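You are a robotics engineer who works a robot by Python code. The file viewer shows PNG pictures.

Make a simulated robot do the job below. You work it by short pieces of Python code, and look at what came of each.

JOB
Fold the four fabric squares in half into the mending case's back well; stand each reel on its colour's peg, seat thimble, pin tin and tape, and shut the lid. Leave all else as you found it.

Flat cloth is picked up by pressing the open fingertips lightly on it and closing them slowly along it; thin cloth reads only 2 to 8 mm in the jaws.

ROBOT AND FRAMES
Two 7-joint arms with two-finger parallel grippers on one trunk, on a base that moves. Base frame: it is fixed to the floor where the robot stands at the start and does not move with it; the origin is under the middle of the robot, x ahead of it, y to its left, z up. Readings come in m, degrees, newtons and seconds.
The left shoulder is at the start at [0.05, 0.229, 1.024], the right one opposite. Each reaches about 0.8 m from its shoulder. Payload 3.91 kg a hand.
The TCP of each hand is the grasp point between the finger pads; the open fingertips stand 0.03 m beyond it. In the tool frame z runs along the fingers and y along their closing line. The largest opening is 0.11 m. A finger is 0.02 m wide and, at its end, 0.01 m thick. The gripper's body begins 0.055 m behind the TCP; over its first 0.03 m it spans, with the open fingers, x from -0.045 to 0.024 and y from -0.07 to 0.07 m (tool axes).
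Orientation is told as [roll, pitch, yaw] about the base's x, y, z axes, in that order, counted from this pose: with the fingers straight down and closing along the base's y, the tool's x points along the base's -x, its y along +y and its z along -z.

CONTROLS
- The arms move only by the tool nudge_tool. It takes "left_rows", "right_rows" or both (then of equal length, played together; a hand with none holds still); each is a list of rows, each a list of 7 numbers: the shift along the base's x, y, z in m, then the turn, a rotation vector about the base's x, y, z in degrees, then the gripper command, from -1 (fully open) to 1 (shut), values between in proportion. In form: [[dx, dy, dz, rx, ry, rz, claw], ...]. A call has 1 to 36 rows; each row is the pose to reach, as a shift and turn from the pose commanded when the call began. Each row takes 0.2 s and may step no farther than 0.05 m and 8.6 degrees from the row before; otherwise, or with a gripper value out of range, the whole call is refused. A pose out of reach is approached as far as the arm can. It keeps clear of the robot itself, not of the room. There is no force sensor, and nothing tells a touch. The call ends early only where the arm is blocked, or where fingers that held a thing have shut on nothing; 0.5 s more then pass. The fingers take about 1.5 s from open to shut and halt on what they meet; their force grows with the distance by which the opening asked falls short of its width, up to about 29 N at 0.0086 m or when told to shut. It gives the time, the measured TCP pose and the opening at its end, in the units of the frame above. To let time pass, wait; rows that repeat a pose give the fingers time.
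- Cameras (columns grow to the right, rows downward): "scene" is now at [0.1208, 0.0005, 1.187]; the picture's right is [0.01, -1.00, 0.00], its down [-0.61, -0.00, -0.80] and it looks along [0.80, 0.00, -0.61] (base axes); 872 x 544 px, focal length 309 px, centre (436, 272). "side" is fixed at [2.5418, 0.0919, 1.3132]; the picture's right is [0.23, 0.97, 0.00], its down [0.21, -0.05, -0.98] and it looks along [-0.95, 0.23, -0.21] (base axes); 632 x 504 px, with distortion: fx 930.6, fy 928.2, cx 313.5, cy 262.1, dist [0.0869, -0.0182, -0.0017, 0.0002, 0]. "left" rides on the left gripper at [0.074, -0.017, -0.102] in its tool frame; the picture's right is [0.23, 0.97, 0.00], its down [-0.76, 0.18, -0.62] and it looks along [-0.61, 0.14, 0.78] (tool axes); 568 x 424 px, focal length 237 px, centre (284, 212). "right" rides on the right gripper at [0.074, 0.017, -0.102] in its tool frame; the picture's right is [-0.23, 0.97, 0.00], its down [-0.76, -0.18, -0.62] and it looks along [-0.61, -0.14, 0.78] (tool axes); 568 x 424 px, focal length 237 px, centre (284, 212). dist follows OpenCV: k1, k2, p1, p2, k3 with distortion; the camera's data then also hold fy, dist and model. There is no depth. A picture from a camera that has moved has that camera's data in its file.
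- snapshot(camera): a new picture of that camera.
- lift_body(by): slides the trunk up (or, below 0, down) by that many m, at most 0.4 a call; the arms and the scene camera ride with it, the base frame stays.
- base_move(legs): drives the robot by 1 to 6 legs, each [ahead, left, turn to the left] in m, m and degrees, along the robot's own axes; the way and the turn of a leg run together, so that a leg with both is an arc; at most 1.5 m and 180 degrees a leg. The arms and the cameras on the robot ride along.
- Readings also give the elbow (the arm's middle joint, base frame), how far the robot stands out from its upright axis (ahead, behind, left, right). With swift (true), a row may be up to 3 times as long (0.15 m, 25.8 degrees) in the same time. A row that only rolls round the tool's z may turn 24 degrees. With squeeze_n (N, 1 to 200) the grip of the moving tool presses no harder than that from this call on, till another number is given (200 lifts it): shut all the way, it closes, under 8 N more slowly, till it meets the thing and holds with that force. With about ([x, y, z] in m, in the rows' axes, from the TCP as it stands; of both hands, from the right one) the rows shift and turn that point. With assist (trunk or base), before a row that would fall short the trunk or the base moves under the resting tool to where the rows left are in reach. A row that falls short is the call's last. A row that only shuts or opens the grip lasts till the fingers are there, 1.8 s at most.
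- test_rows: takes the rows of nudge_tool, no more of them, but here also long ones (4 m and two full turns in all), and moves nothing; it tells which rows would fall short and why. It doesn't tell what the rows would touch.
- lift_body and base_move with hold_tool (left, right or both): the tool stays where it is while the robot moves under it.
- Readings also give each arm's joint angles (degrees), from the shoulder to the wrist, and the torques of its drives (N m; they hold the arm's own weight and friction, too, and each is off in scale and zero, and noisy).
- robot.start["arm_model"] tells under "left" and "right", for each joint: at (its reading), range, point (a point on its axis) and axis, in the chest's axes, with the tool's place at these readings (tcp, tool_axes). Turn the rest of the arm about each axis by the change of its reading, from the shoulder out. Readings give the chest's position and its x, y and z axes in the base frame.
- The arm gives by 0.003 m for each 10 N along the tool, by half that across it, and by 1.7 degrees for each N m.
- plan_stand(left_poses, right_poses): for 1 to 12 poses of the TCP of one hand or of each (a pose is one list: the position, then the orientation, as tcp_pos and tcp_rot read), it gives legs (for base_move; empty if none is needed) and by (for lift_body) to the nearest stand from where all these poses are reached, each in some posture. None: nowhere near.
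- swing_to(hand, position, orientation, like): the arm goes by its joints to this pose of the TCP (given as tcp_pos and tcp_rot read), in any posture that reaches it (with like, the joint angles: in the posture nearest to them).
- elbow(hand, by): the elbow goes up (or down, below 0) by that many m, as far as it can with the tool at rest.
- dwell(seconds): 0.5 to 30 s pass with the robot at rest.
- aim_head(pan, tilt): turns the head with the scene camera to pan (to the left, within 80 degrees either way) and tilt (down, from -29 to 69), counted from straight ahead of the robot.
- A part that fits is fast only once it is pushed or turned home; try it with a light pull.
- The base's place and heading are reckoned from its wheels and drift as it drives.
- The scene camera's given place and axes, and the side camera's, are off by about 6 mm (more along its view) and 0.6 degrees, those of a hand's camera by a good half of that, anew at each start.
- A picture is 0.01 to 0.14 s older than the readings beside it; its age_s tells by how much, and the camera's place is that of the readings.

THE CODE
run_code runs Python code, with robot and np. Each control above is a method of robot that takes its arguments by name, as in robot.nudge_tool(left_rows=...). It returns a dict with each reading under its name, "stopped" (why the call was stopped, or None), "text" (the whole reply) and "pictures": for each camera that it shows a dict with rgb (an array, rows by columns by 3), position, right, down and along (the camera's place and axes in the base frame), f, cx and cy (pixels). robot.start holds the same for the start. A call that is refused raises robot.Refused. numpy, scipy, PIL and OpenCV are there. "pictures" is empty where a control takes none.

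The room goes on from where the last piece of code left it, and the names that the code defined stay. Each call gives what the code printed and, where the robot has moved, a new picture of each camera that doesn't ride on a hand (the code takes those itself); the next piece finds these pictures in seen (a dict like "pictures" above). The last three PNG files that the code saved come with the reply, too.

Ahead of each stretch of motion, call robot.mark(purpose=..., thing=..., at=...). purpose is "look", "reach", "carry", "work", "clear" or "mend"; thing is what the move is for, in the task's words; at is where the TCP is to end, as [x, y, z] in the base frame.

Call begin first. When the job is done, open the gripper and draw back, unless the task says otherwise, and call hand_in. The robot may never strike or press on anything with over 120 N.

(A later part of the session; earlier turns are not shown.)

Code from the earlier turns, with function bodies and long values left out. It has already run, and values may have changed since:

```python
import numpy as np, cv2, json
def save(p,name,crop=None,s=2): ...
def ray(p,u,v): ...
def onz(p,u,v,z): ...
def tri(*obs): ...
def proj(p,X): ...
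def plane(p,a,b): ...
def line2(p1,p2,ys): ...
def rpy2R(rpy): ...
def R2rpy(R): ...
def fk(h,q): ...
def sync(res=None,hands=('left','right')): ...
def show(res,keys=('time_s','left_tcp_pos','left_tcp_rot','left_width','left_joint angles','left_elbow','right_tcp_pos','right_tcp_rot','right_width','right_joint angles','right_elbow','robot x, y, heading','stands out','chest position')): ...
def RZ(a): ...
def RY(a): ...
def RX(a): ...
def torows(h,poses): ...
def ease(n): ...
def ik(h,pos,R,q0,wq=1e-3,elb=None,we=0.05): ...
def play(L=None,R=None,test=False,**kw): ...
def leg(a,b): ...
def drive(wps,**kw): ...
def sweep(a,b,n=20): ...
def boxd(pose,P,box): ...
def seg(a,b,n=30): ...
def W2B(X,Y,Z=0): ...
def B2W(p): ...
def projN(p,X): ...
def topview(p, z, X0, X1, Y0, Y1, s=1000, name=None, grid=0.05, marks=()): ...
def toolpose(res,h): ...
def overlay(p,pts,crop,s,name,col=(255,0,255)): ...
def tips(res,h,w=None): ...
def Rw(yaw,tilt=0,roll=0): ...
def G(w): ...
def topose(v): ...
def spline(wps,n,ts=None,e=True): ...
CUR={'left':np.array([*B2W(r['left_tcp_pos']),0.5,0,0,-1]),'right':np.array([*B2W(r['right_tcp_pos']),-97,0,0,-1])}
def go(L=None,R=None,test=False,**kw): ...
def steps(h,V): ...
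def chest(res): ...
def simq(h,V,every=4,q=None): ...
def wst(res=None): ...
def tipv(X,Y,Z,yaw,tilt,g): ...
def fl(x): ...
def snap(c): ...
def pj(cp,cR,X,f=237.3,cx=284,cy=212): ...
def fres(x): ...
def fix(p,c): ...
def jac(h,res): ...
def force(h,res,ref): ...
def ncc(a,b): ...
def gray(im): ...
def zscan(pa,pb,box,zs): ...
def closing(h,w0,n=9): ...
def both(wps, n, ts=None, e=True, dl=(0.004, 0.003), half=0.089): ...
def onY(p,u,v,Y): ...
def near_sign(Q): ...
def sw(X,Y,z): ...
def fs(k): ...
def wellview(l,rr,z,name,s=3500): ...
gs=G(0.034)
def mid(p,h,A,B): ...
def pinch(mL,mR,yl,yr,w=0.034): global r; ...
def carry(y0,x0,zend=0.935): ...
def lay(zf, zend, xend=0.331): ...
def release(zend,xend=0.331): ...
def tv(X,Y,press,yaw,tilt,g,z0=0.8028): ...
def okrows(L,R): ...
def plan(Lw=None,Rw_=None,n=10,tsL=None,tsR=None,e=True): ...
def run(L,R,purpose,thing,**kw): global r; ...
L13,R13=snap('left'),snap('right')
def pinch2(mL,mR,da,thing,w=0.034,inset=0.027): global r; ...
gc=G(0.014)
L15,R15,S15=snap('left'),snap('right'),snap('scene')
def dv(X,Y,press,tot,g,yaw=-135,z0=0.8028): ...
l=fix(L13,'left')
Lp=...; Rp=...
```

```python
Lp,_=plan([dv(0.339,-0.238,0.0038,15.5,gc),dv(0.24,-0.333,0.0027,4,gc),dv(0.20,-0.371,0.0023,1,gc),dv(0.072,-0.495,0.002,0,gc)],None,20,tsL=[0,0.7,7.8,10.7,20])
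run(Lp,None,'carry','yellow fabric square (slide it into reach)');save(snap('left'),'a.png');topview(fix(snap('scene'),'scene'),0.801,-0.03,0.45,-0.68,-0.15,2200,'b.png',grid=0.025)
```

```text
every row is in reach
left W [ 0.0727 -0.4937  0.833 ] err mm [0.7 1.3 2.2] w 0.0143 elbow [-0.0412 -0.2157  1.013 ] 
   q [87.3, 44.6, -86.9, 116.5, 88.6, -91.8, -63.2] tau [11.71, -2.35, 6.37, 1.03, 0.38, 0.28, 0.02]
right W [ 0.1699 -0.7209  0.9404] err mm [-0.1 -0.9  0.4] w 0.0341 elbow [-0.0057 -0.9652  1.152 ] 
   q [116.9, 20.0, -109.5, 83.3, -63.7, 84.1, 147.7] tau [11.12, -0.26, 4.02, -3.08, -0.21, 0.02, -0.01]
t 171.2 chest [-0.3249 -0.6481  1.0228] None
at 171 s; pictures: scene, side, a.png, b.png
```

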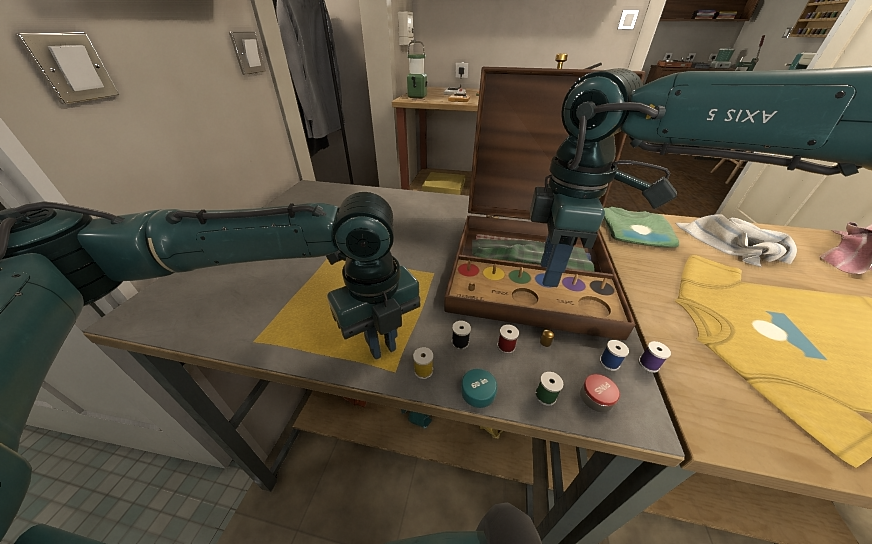

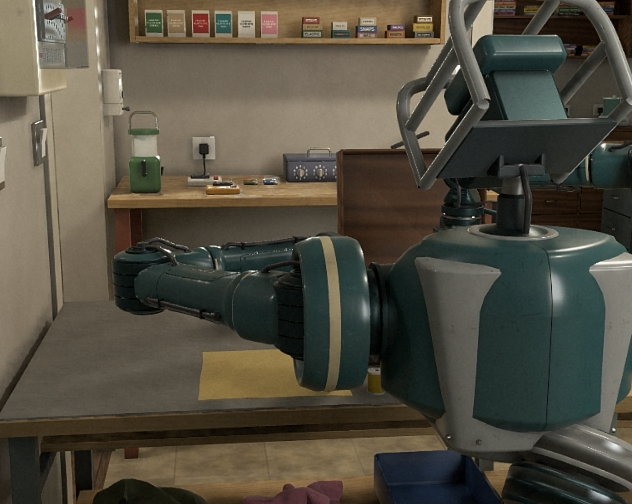

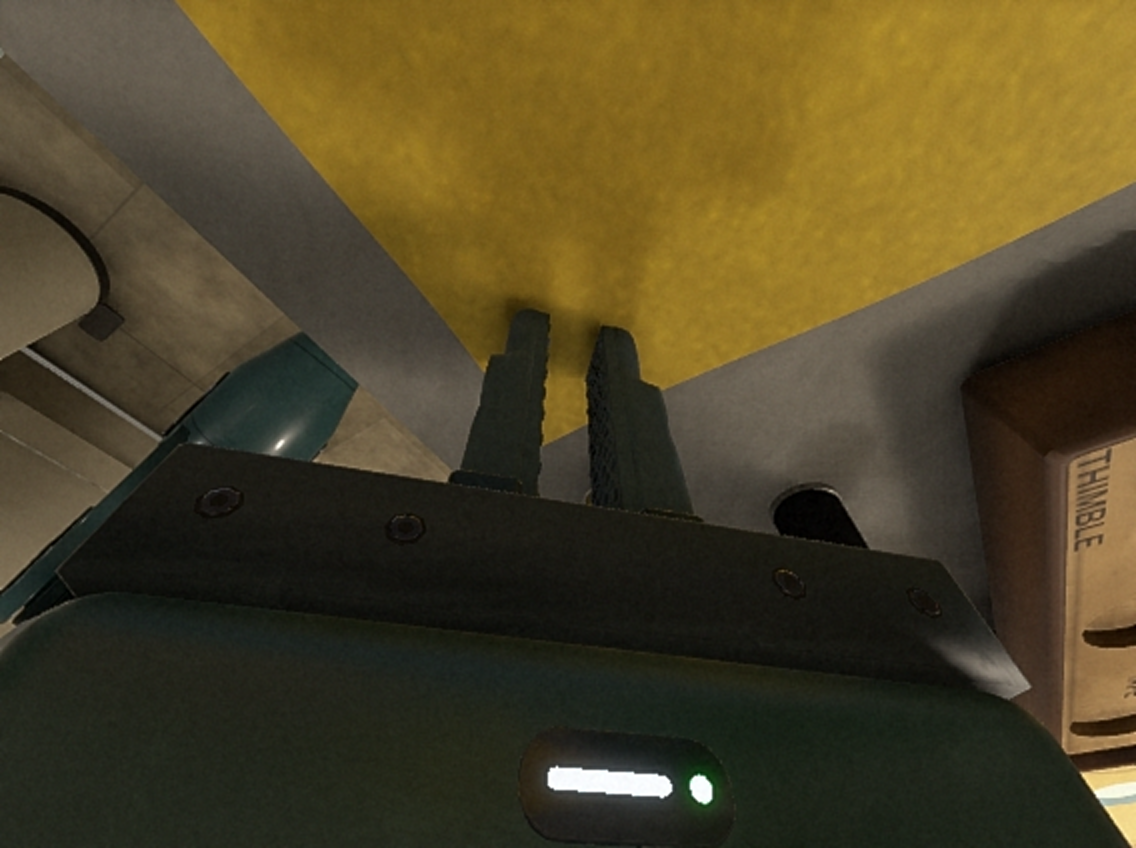

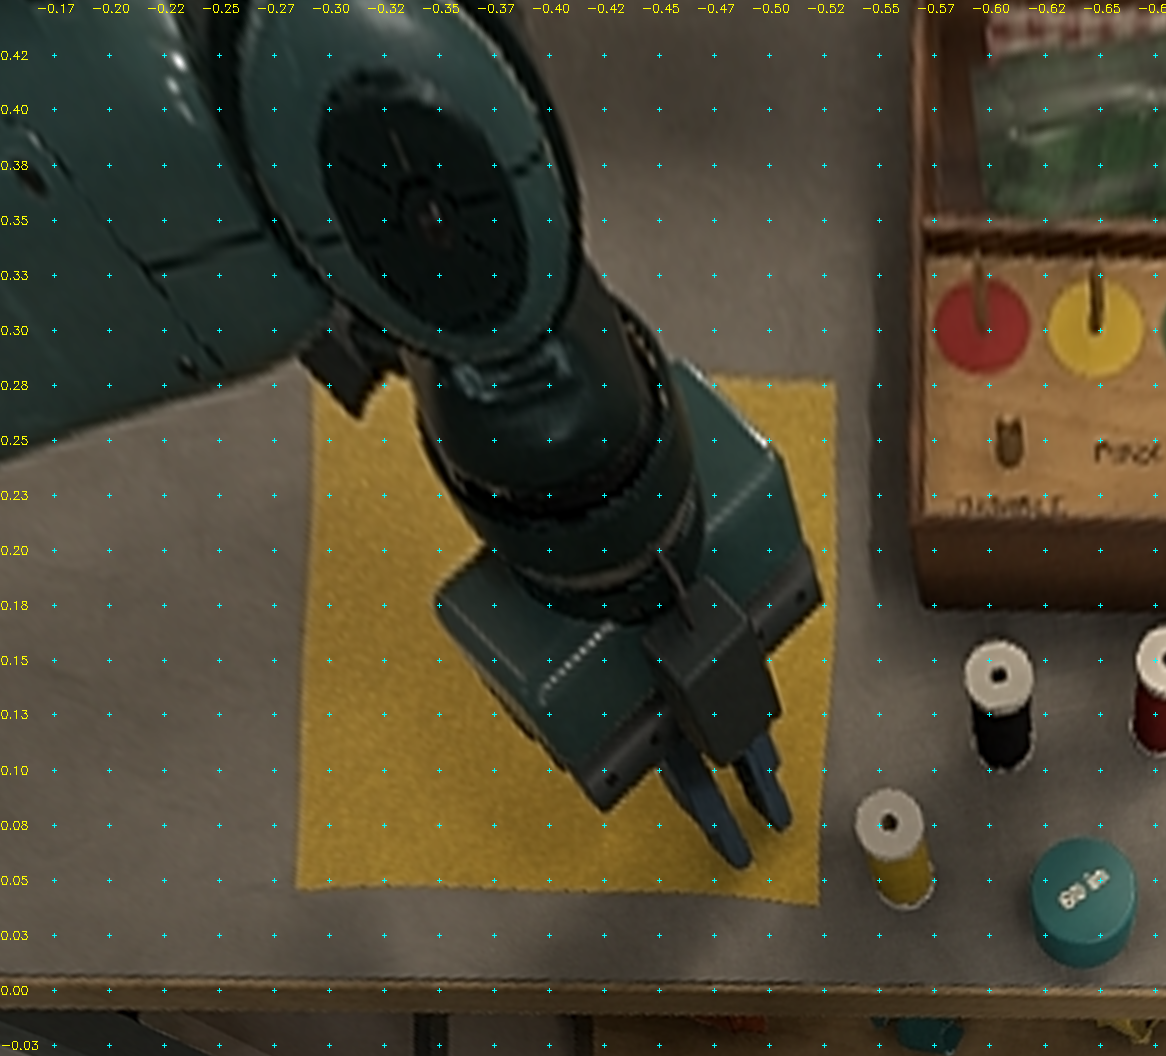

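```python
da=-1.7
Lp,Rp=plan([[0.074,-0.492,0.85,-134,0,0,gc],[0.12,-0.40,0.872,-112,0,0,G(0.025)],[0.166,-0.318,0.862,-90+da,0,0,gs]],
 [[0.168,-0.71,0.94,-270,0,0,gs],[0.158,-0.57,0.915,-271,0,0,gs],[0.154,-0.503,0.858,-270+da,0,0,gs]],15,tsL=[0,2.5,8.5,15],tsR=[0,3.5,10.5,15])
print(len(Lp),min(a[1]-b[1] for a,b in zip(Lp,Rp)))
run(Lp,Rp,'reach','yellow fabric square')
L13,R13=snap('left'),snap('right');overlay(L13,[],(0,0,568,300),2,'a.png');overlay(R13,[],(0,0,568,300),2,'b.png')
```

```text
15 0.185
every row is in reach
left W [ 0.1663 -0.3176  0.8618] err mm [ 0.3  0.4 -0.2] w 0.0339 elbow [-0.0929 -0.1677  1.0281] 
   q [89.8, 57.6, -85.2, 91.7, 89.9, -94.7, -57.8] tau [16.5, -1.79, 8.93, 0.11, -0.16, -0.09, 0.01]
right W [ 0.1538 -0.5035  0.8577] err mm [-0.2 -0.5 -0.3] w 0.0341 elbow [ 0.0077 -0.763   1.089 ] 
   q [103.8, -18.0, -110.1, 50.6, -64.0, 80.5, 155.5] tau [11.38, 2.02, 2.53, -3.04, -0.23, -0.07, 0.04]
t 174.7 chest [-0.3245 -0.6483  1.0269] None
at 175 s; pictures: scene, side, a.png, b.png
```

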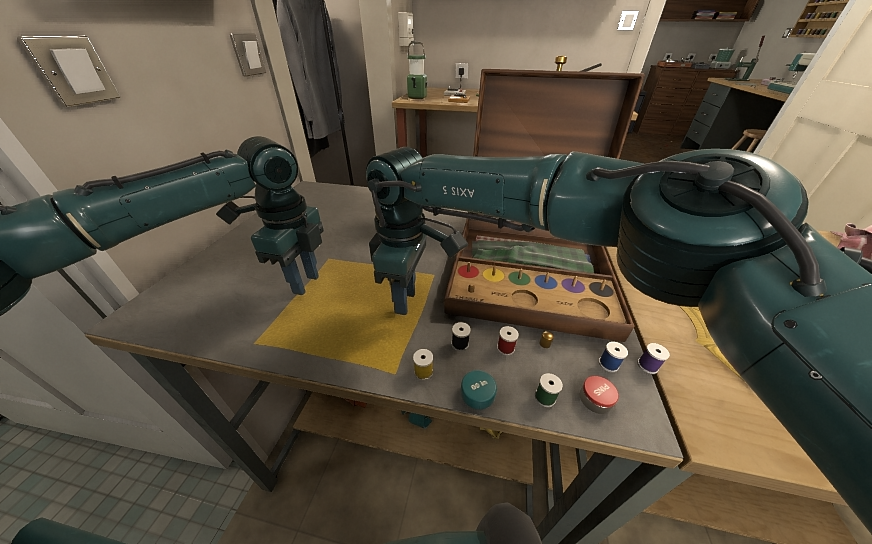

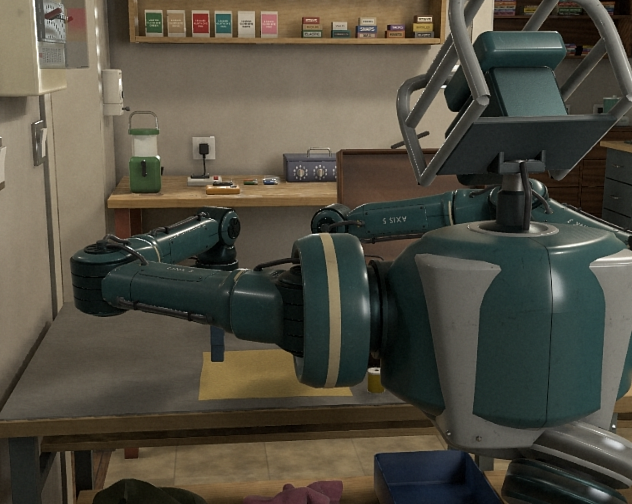

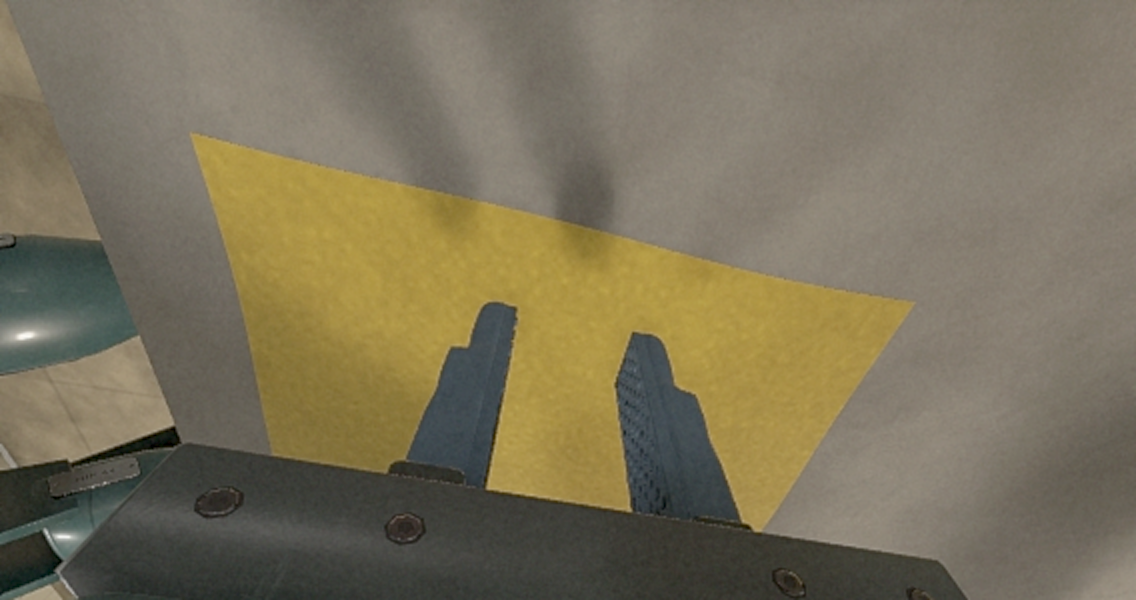

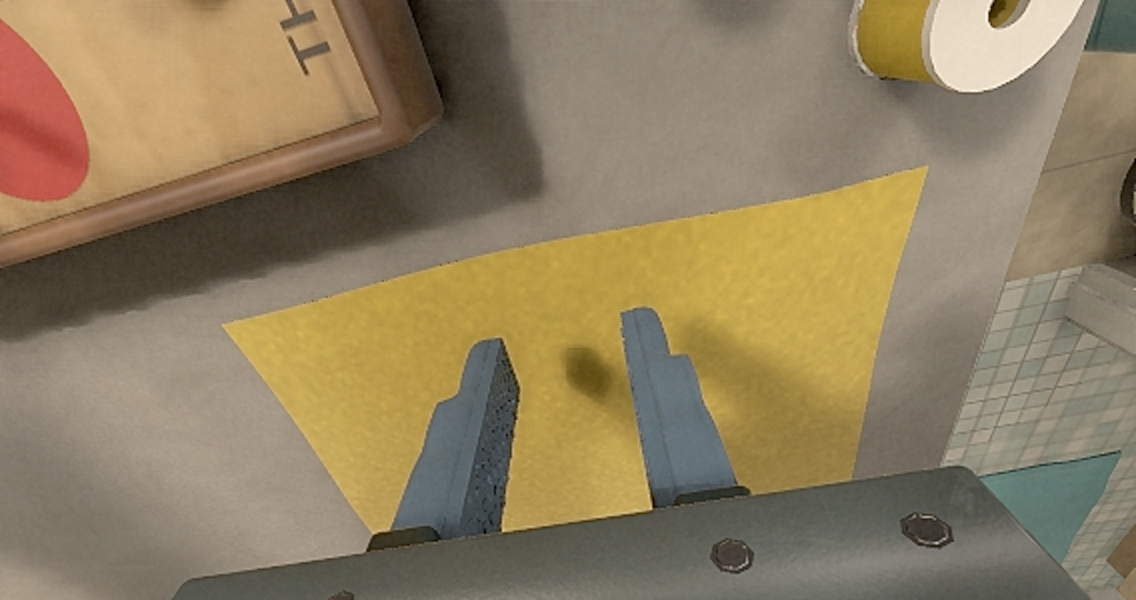

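```python
mL=mid(L13,'left',(190,132),(916,302));mR=mid(R13,'right',(928,166),(221,324))
ey=RZ(da)@[0,1,0]
pinch2(mL-0.0028*ey,mR-0.0035*ey,da,'yellow fabric square')
```

```text
left [ 0.0469 -0.2859  0.8028] [ 0.2869 -0.2911  0.8028] 0.24000996145833106
right [ 0.0379 -0.5227  0.7982] [ 0.2776 -0.5307  0.7982] 0.23981486948118558
[ 0.166  -0.3183  0.8028] [ 0.1584 -0.5032  0.7982] 0.18506945167202757
every row is in reach
left W [ 0.1666 -0.3182  0.8328] err mm [0.6 0.1 1.7] w 0.0337 elbow [-0.093  -0.1677  1.017 ] 
   q [86.5, 57.7, -85.9, 91.8, 88.0, -91.1, -57.8] tau [13.24, -0.76, 7.69, 0.14, -0.12, 0.21, 0.02]
right W [ 0.1582 -0.5039  0.8281] err mm [-0.2 -0.7  1.7] w 0.0341 elbow [ 0.0102 -0.7597  1.0721] 
   q [100.4, -18.7, -112.0, 49.0, -65.5, 78.1, 154.7] tau [10.95, 0.82, 2.19, -3.19, -0.25, -0.05, 0.03]
t 176.2 chest [-0.325  -0.6484  1.027 ] None
left W [ 0.1667 -0.3185  0.8329] err mm [ 0.7 -0.2  1.8] w 0.0018 elbow [-0.093  -0.1677  1.017 ] 
   q [86.4, 57.7, -85.8, 91.7, 88.2, -91.1, -57.8] tau [13.05, -0.3, 6.63, 0.19, -0.09, -0.36, 0.02]
right W [ 0.158  -0.5039  0.8281] err mm [-0.4 -0.7  1.7] w 0.002 elbow [ 0.0101 -0.7588  1.0721] 
   q [100.5, -18.8, -112.0, 49.1, -65.5, 78.1, 154.9] tau [10.55, 1.2, 2.25, -2.92, -0.19, 0.07, 0.01]
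t 178.7 chest [-0.3248 -0.6485  1.0269] None
at 179 s; pictures: scene, side, a.png, b.png, c.png
```

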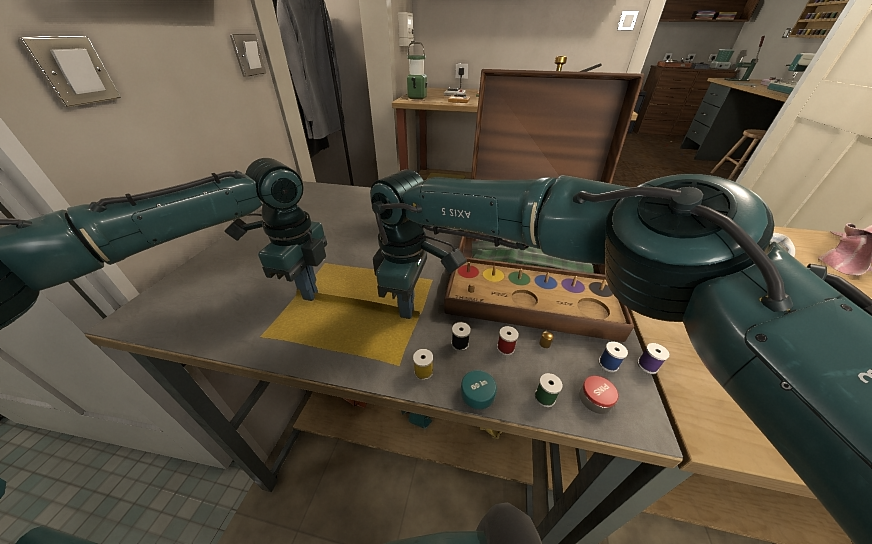

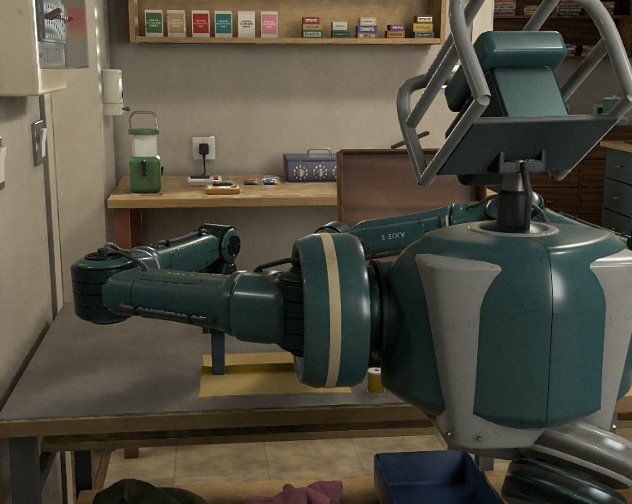

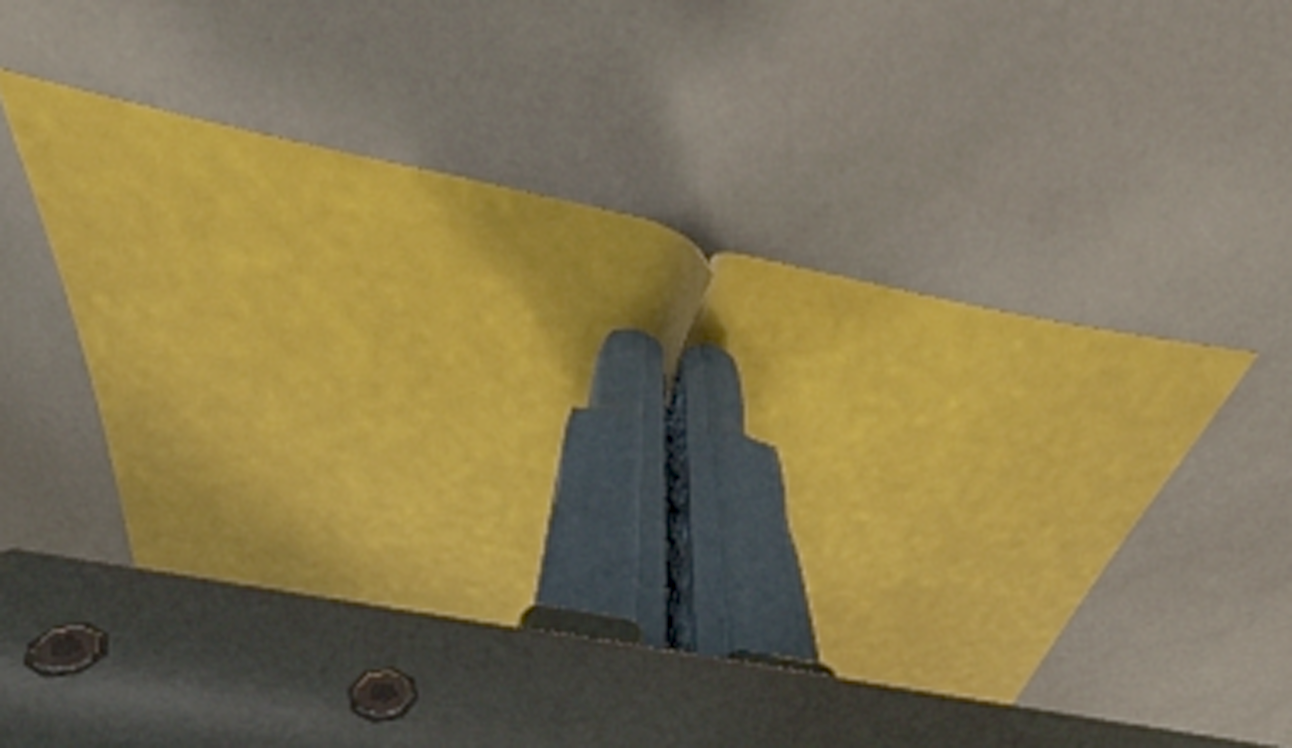

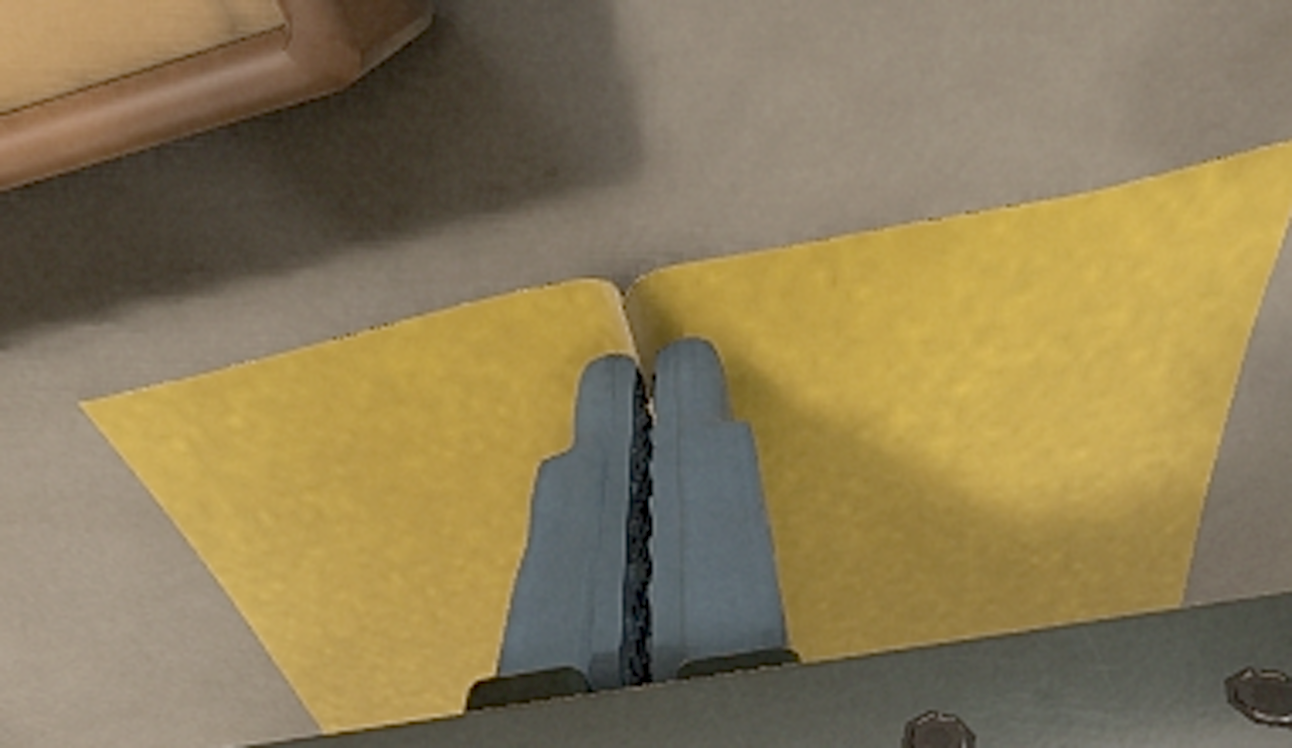

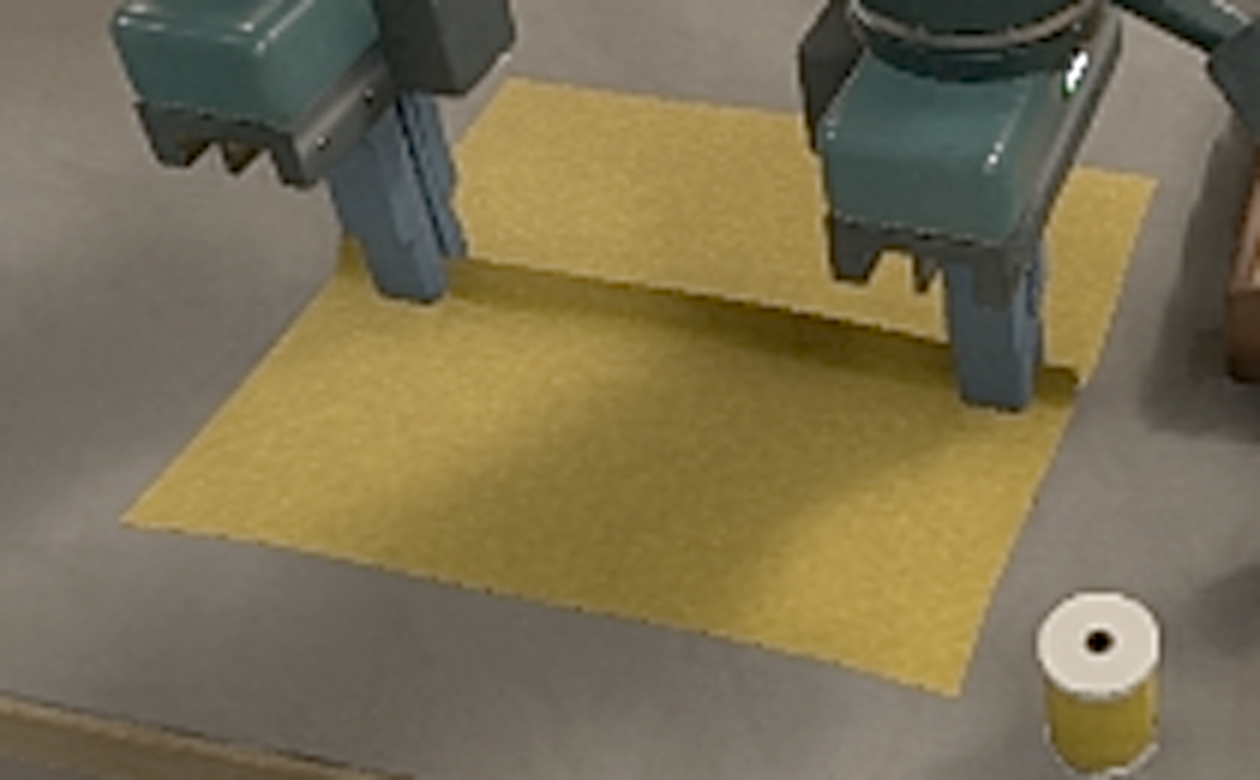

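```python
Yw=-0.722;HF=0.0922
Lp,Rp=carry(-0.4105,0.160)
run(Lp,Rp,'carry','yellow fabric square')
L14,R14,S14=snap('left'),snap('right'),snap('scene')
overlay(L14,[],(110,40,400,265),4.5,'a.png');overlay(R14,[],(170,40,460,265),4.5,'b.png');overlay(S14,[],(450,160,620,280),8,'c.png')
```

```text
every row is in reach
left W [ 0.4154 -0.6294  0.9597] err mm [ 0.8  0.4 -0.2] w 0.0018 elbow [ 0.0273 -0.4819  1.0611] 
   q [96.7, -8.1, -86.0, 25.3, 65.0, -61.9, -51.6] tau [23.41, -0.33, 4.07, -0.3, -0.49, 0.7, 0.0]
right W [ 0.4116 -0.8138  0.9568] err mm [ 0.   0.4 -0.1] w 0.002 elbow [ 0.0143 -0.9516  1.111 ] 
   q [108.3, 17.4, -115.6, 52.9, -91.0, 49.9, 131.4] tau [13.86, -0.17, 2.85, -3.51, -0.52, -0.41, -0.01]
t 185.0 chest [-0.3248 -0.6481  1.0241] None
at 185 s; pictures: scene, side, a.png, b.png, c.png
```

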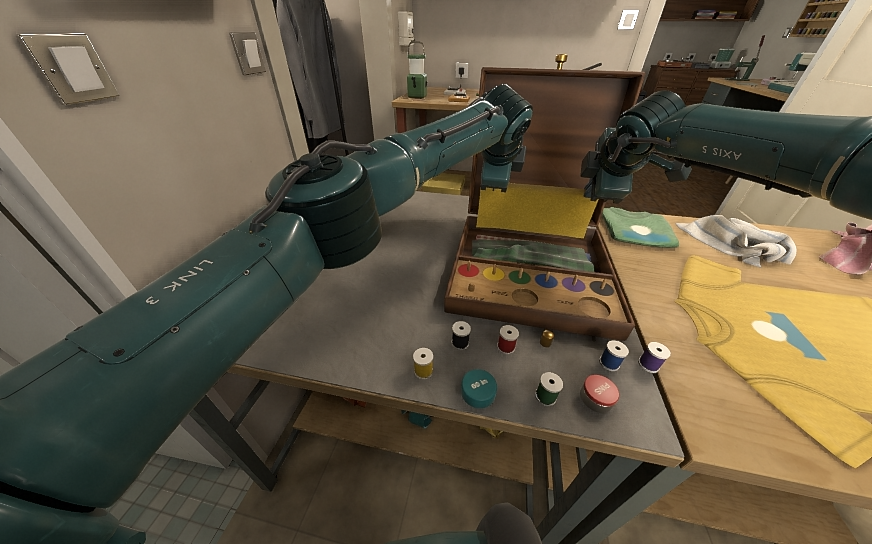

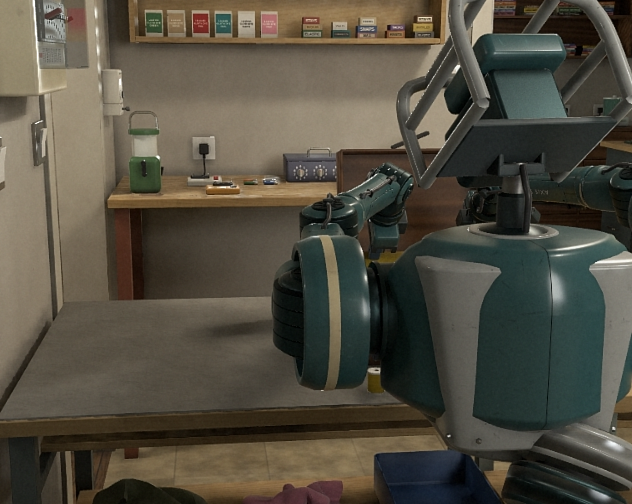

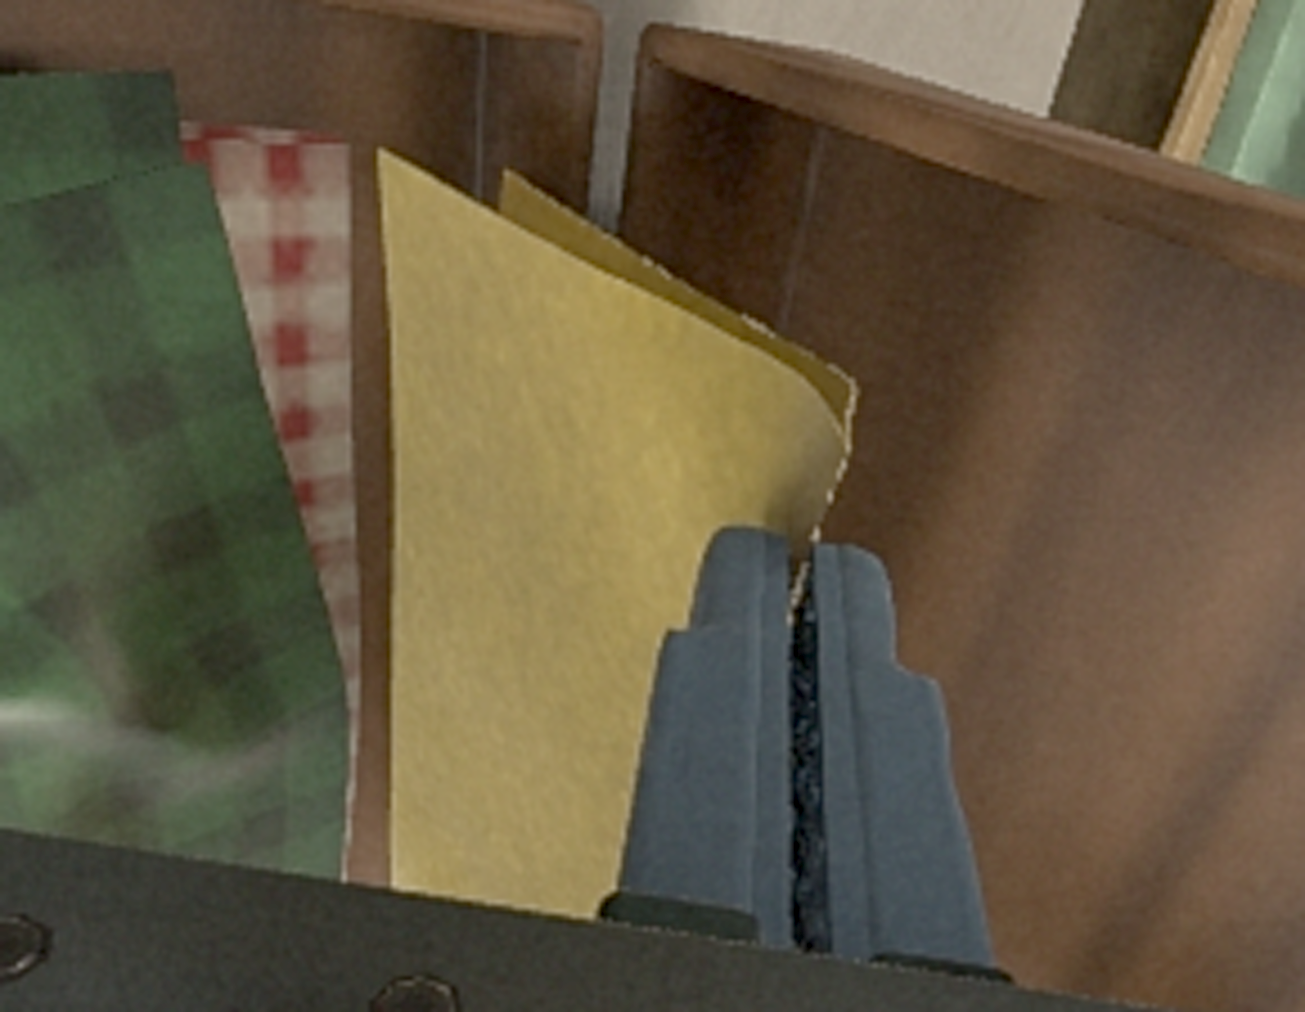

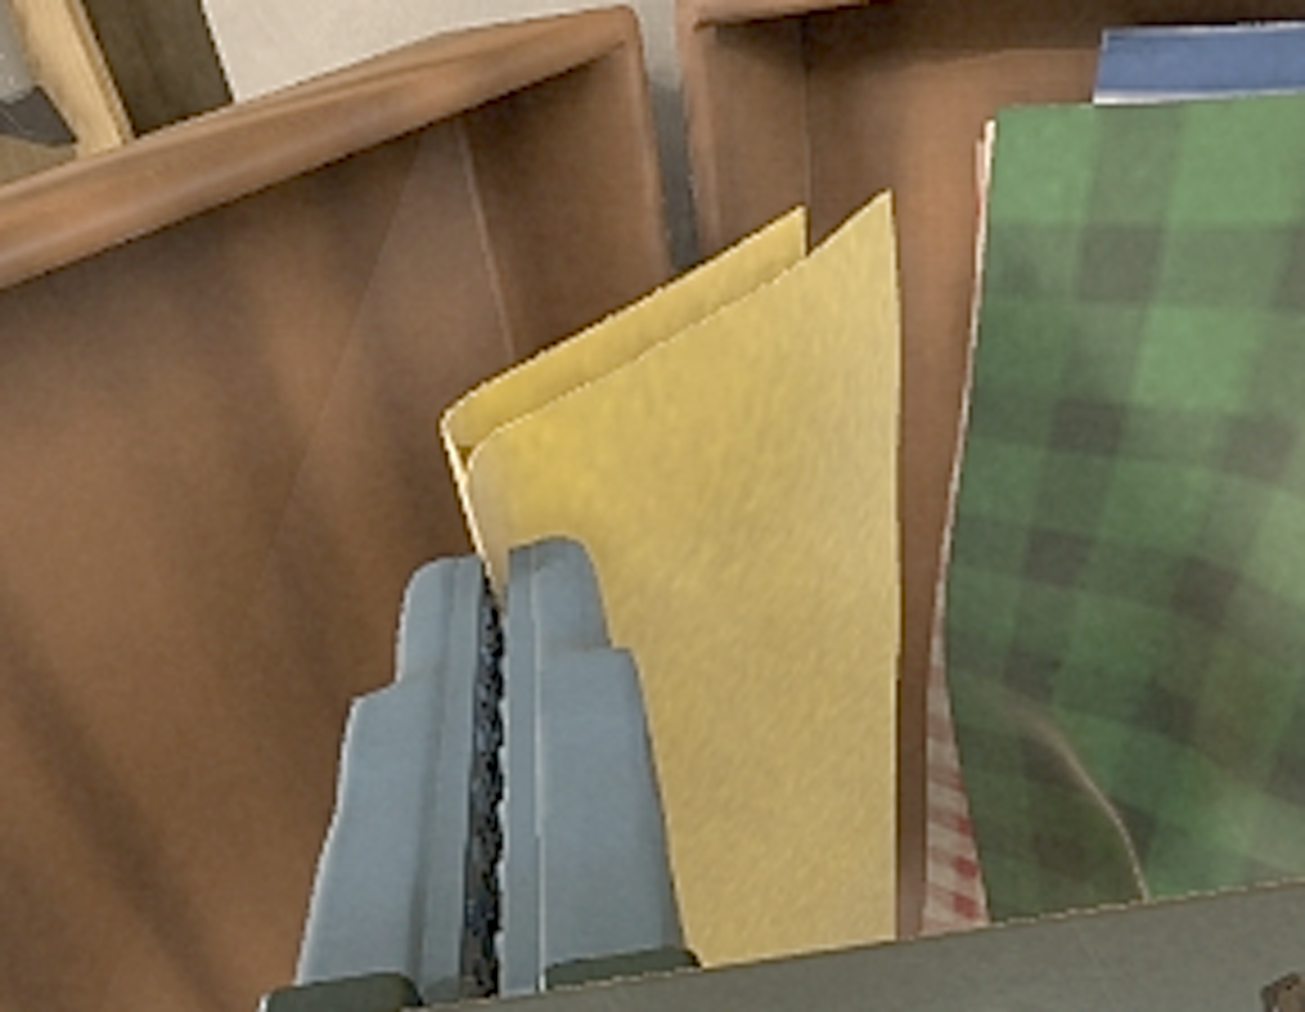

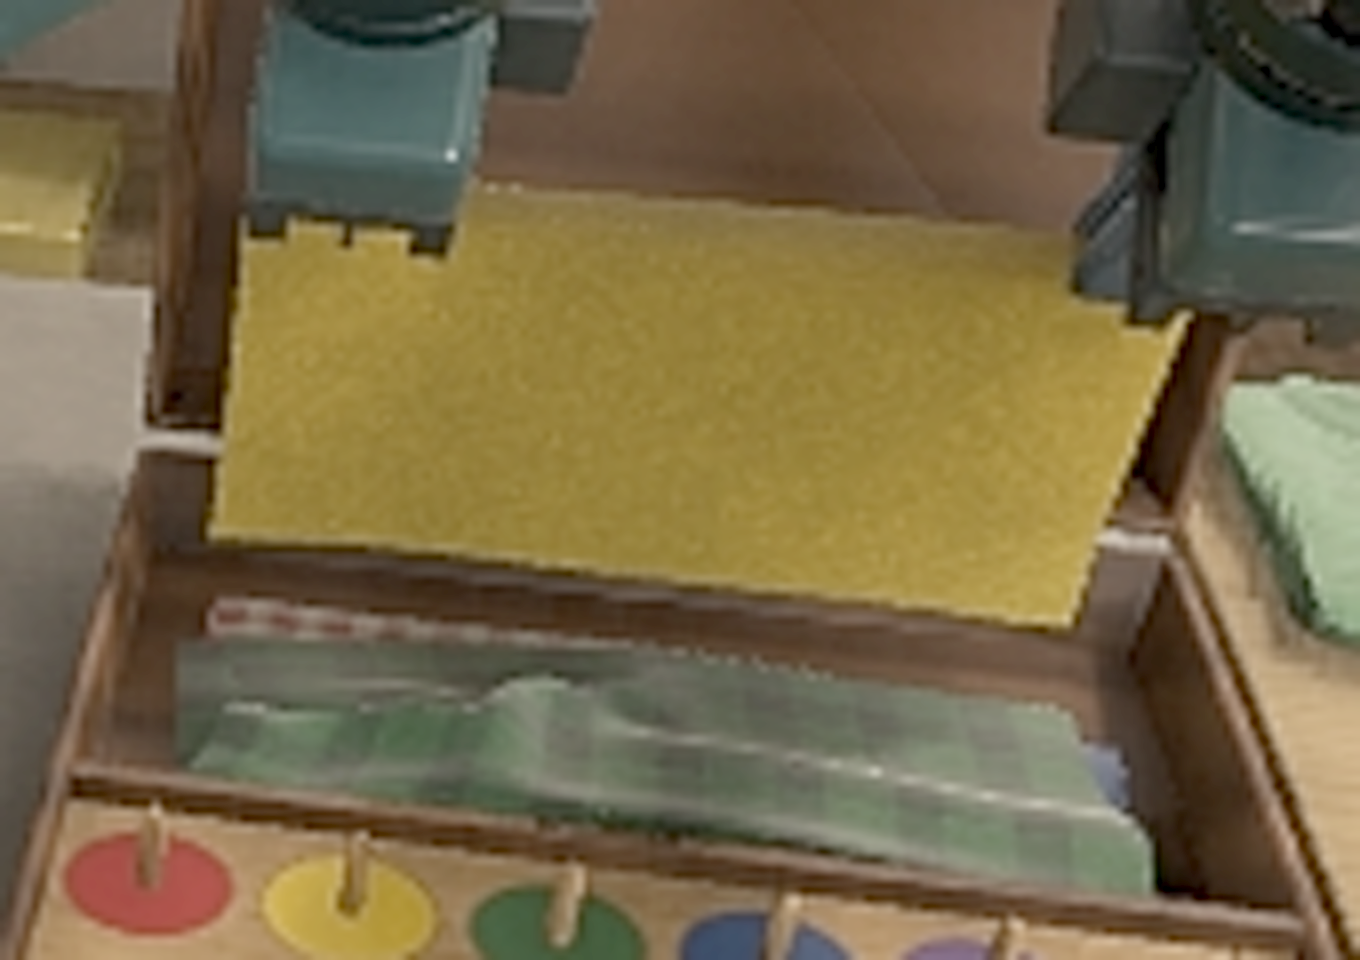

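```python
Lp,Rp=lay(0.8095,0.832,0.333)
run(Lp,Rp,'work','yellow fabric square (lay it folded in the well)')
overlay(snap('left'),[],(180,90,450,265),5,'a.png');overlay(snap('right'),[],(110,90,380,265),5,'b.png');overlay(snap('scene'),[],(460,215,610,280),9,'c.png')
```

```text
every row is in reach
left W [ 0.3239 -0.6298  0.8633] err mm [ 0.1 -0.   0.1] w 0.0018 elbow [ 0.0354 -0.4278  1.0289] 
   q [90.7, 2.0, -87.3, 48.1, 74.2, -78.3, -43.0] tau [22.15, -1.31, 6.37, 0.16, -0.5, 0.15, 0.09]
right W [ 0.3232 -0.8149  0.8603] err mm [ 0.5 -0.7  0.1] w 0.002 elbow [ 0.0114 -0.9766  1.0949] 
   q [105.7, 22.2, -117.3, 64.9, -80.8, 62.2, 131.4] tau [13.06, -1.36, 3.44, -2.96, -0.4, -0.11, 0.02]
t 189.8 chest [-0.3248 -0.6481  1.0238] None
at 190 s; pictures: scene, side, a.png, b.png, c.png
```

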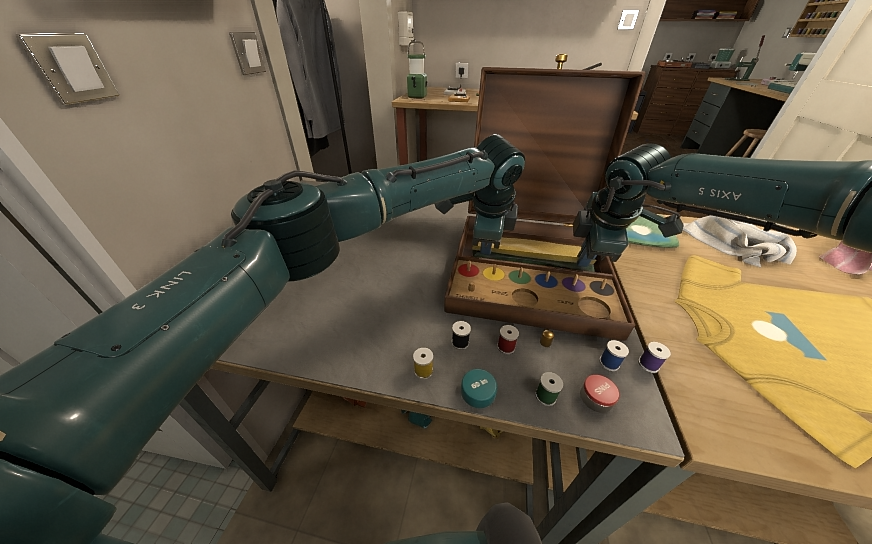

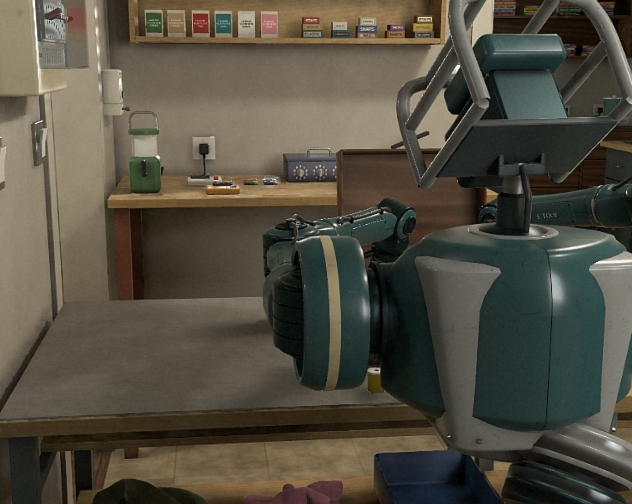

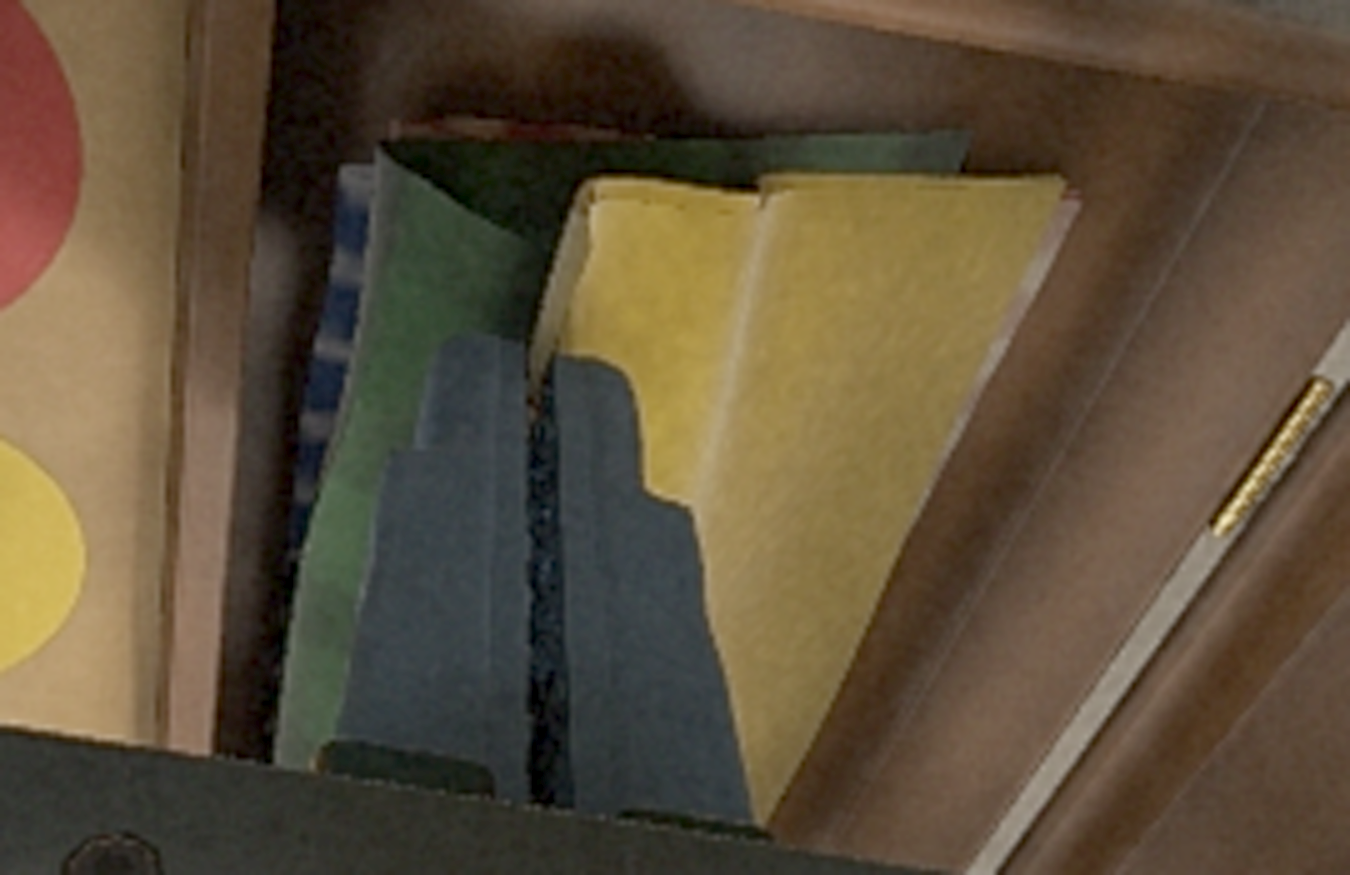

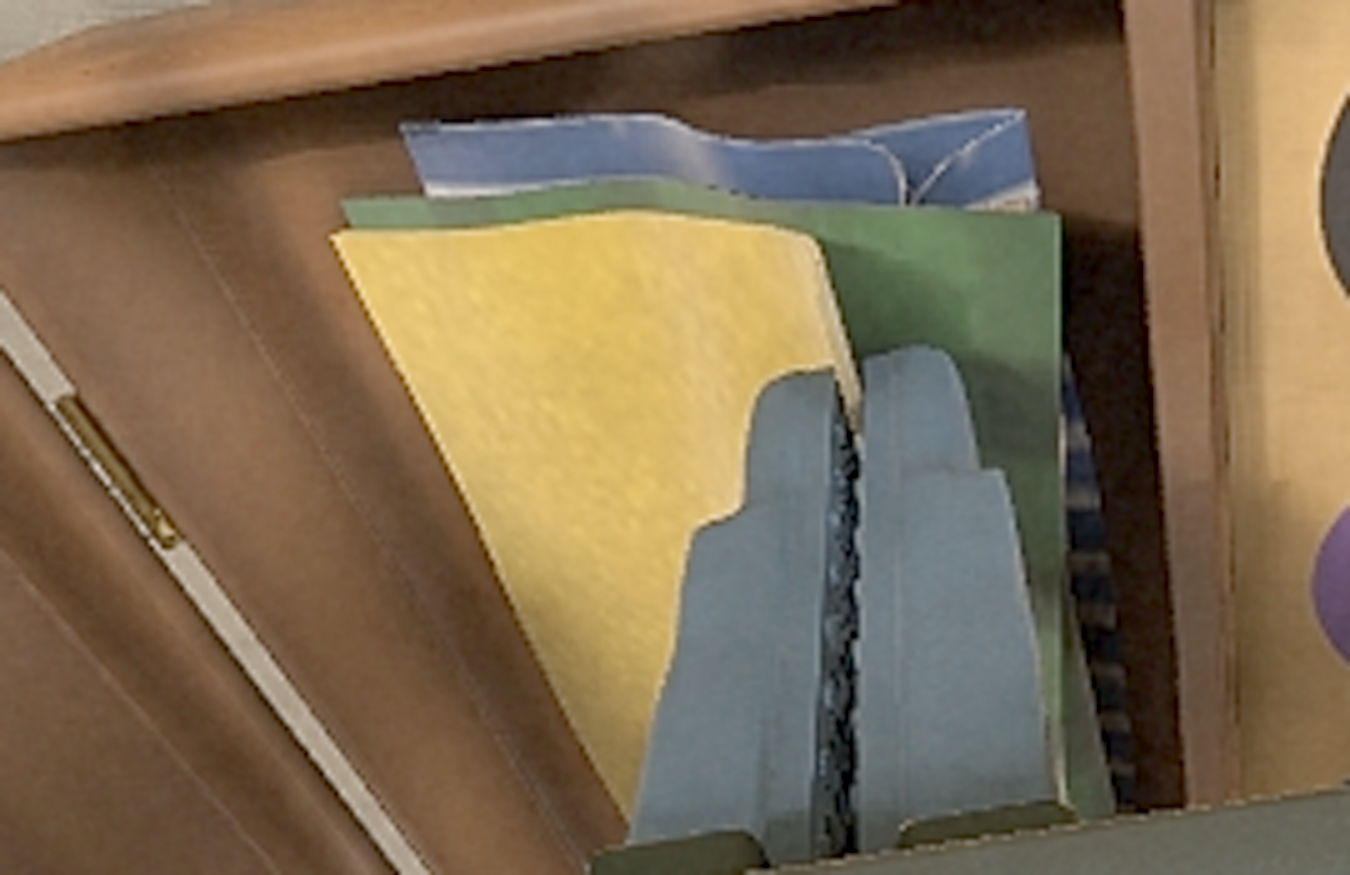

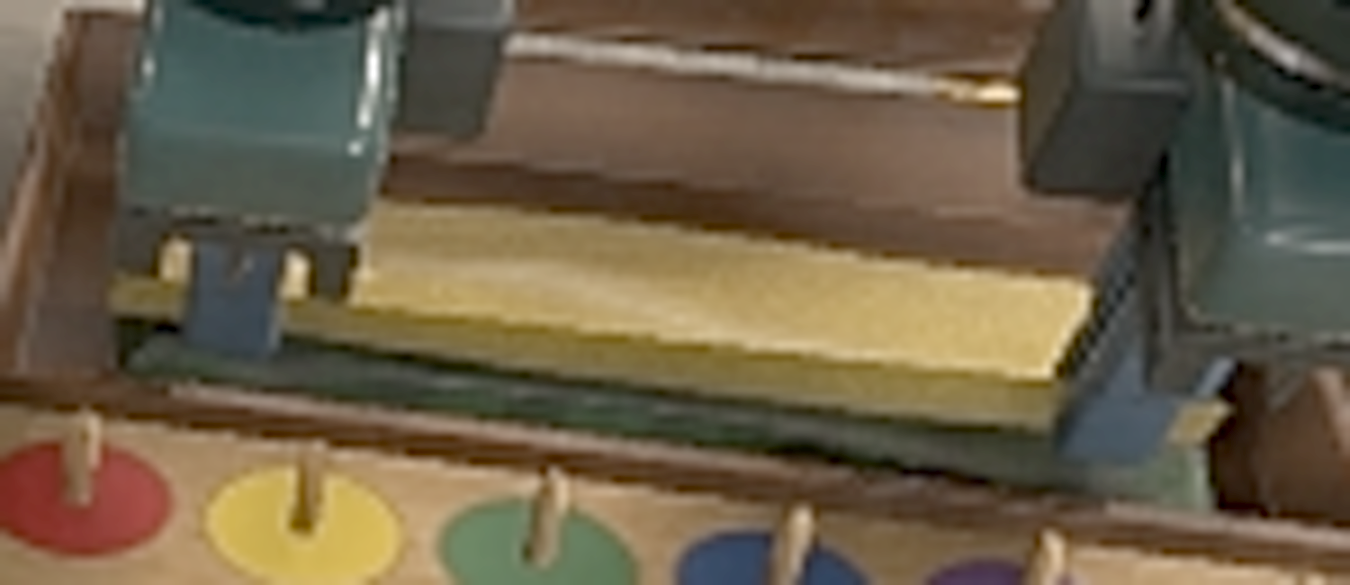

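```python
import inspect
print(CUR)
Lp,Rp=release(0.832,0.333)
print(np.round(Lp,4)); print(np.round(Rp,4))
```

```text
{'left': array([  0.3237,  -0.6298,   0.8632, -90.    ,  20.    ,   0.    ,   1.    ]), 'right': array([   0.3227,   -0.8142,    0.8602, -270.    ,   20.    ,    0.    ,    1.    ])}
[[  0.3277  -0.6298   0.8642 -90.      20.       0.       0.7091]
 [  0.3277  -0.6298   0.8642 -90.      20.       0.       0.7091]
 [  0.3237  -0.6298   0.8724 -90.      20.       0.       0.7091]
 [  0.3186  -0.6298   0.8846 -90.      20.       0.       0.7091]
 [  0.3149  -0.6298   0.8992 -90.      19.9126   0.       0.6948]
 [  0.3119  -0.6298   0.9141 -90.      19.3688   0.       0.6058]
 [  0.3102  -0.6298   0.9273 -90.      18.6113   0.       0.4819]
 [  0.3097  -0.6298   0.9365 -90.      18.       0.       0.3818]]
[[   0.3267   -0.8142    0.8612 -270.       20.        0.        0.7091]
 [   0.3267   -0.8142    0.8612 -270.       20.        0.        0.7091]
 [   0.3227   -0.8142    0.8694 -270.       20.        0.        0.7091]
 [   0.3176   -0.8142    0.8816 -270.       20.        0.        0.7091]
 [   0.3139   -0.8142    0.8962 -270.       19.9126    0.        0.6948]
 [   0.3109   -0.8142    0.9111 -270.       19.3688    0.        0.6058]
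 [   0.3092   -0.8142    0.9243 -270.       18.6113    0.        0.4819]
 [   0.3087   -0.8142    0.9335 -270.       18.        0.        0.3818]]
at 190 s; pictures: none, as the robot has not moved
```

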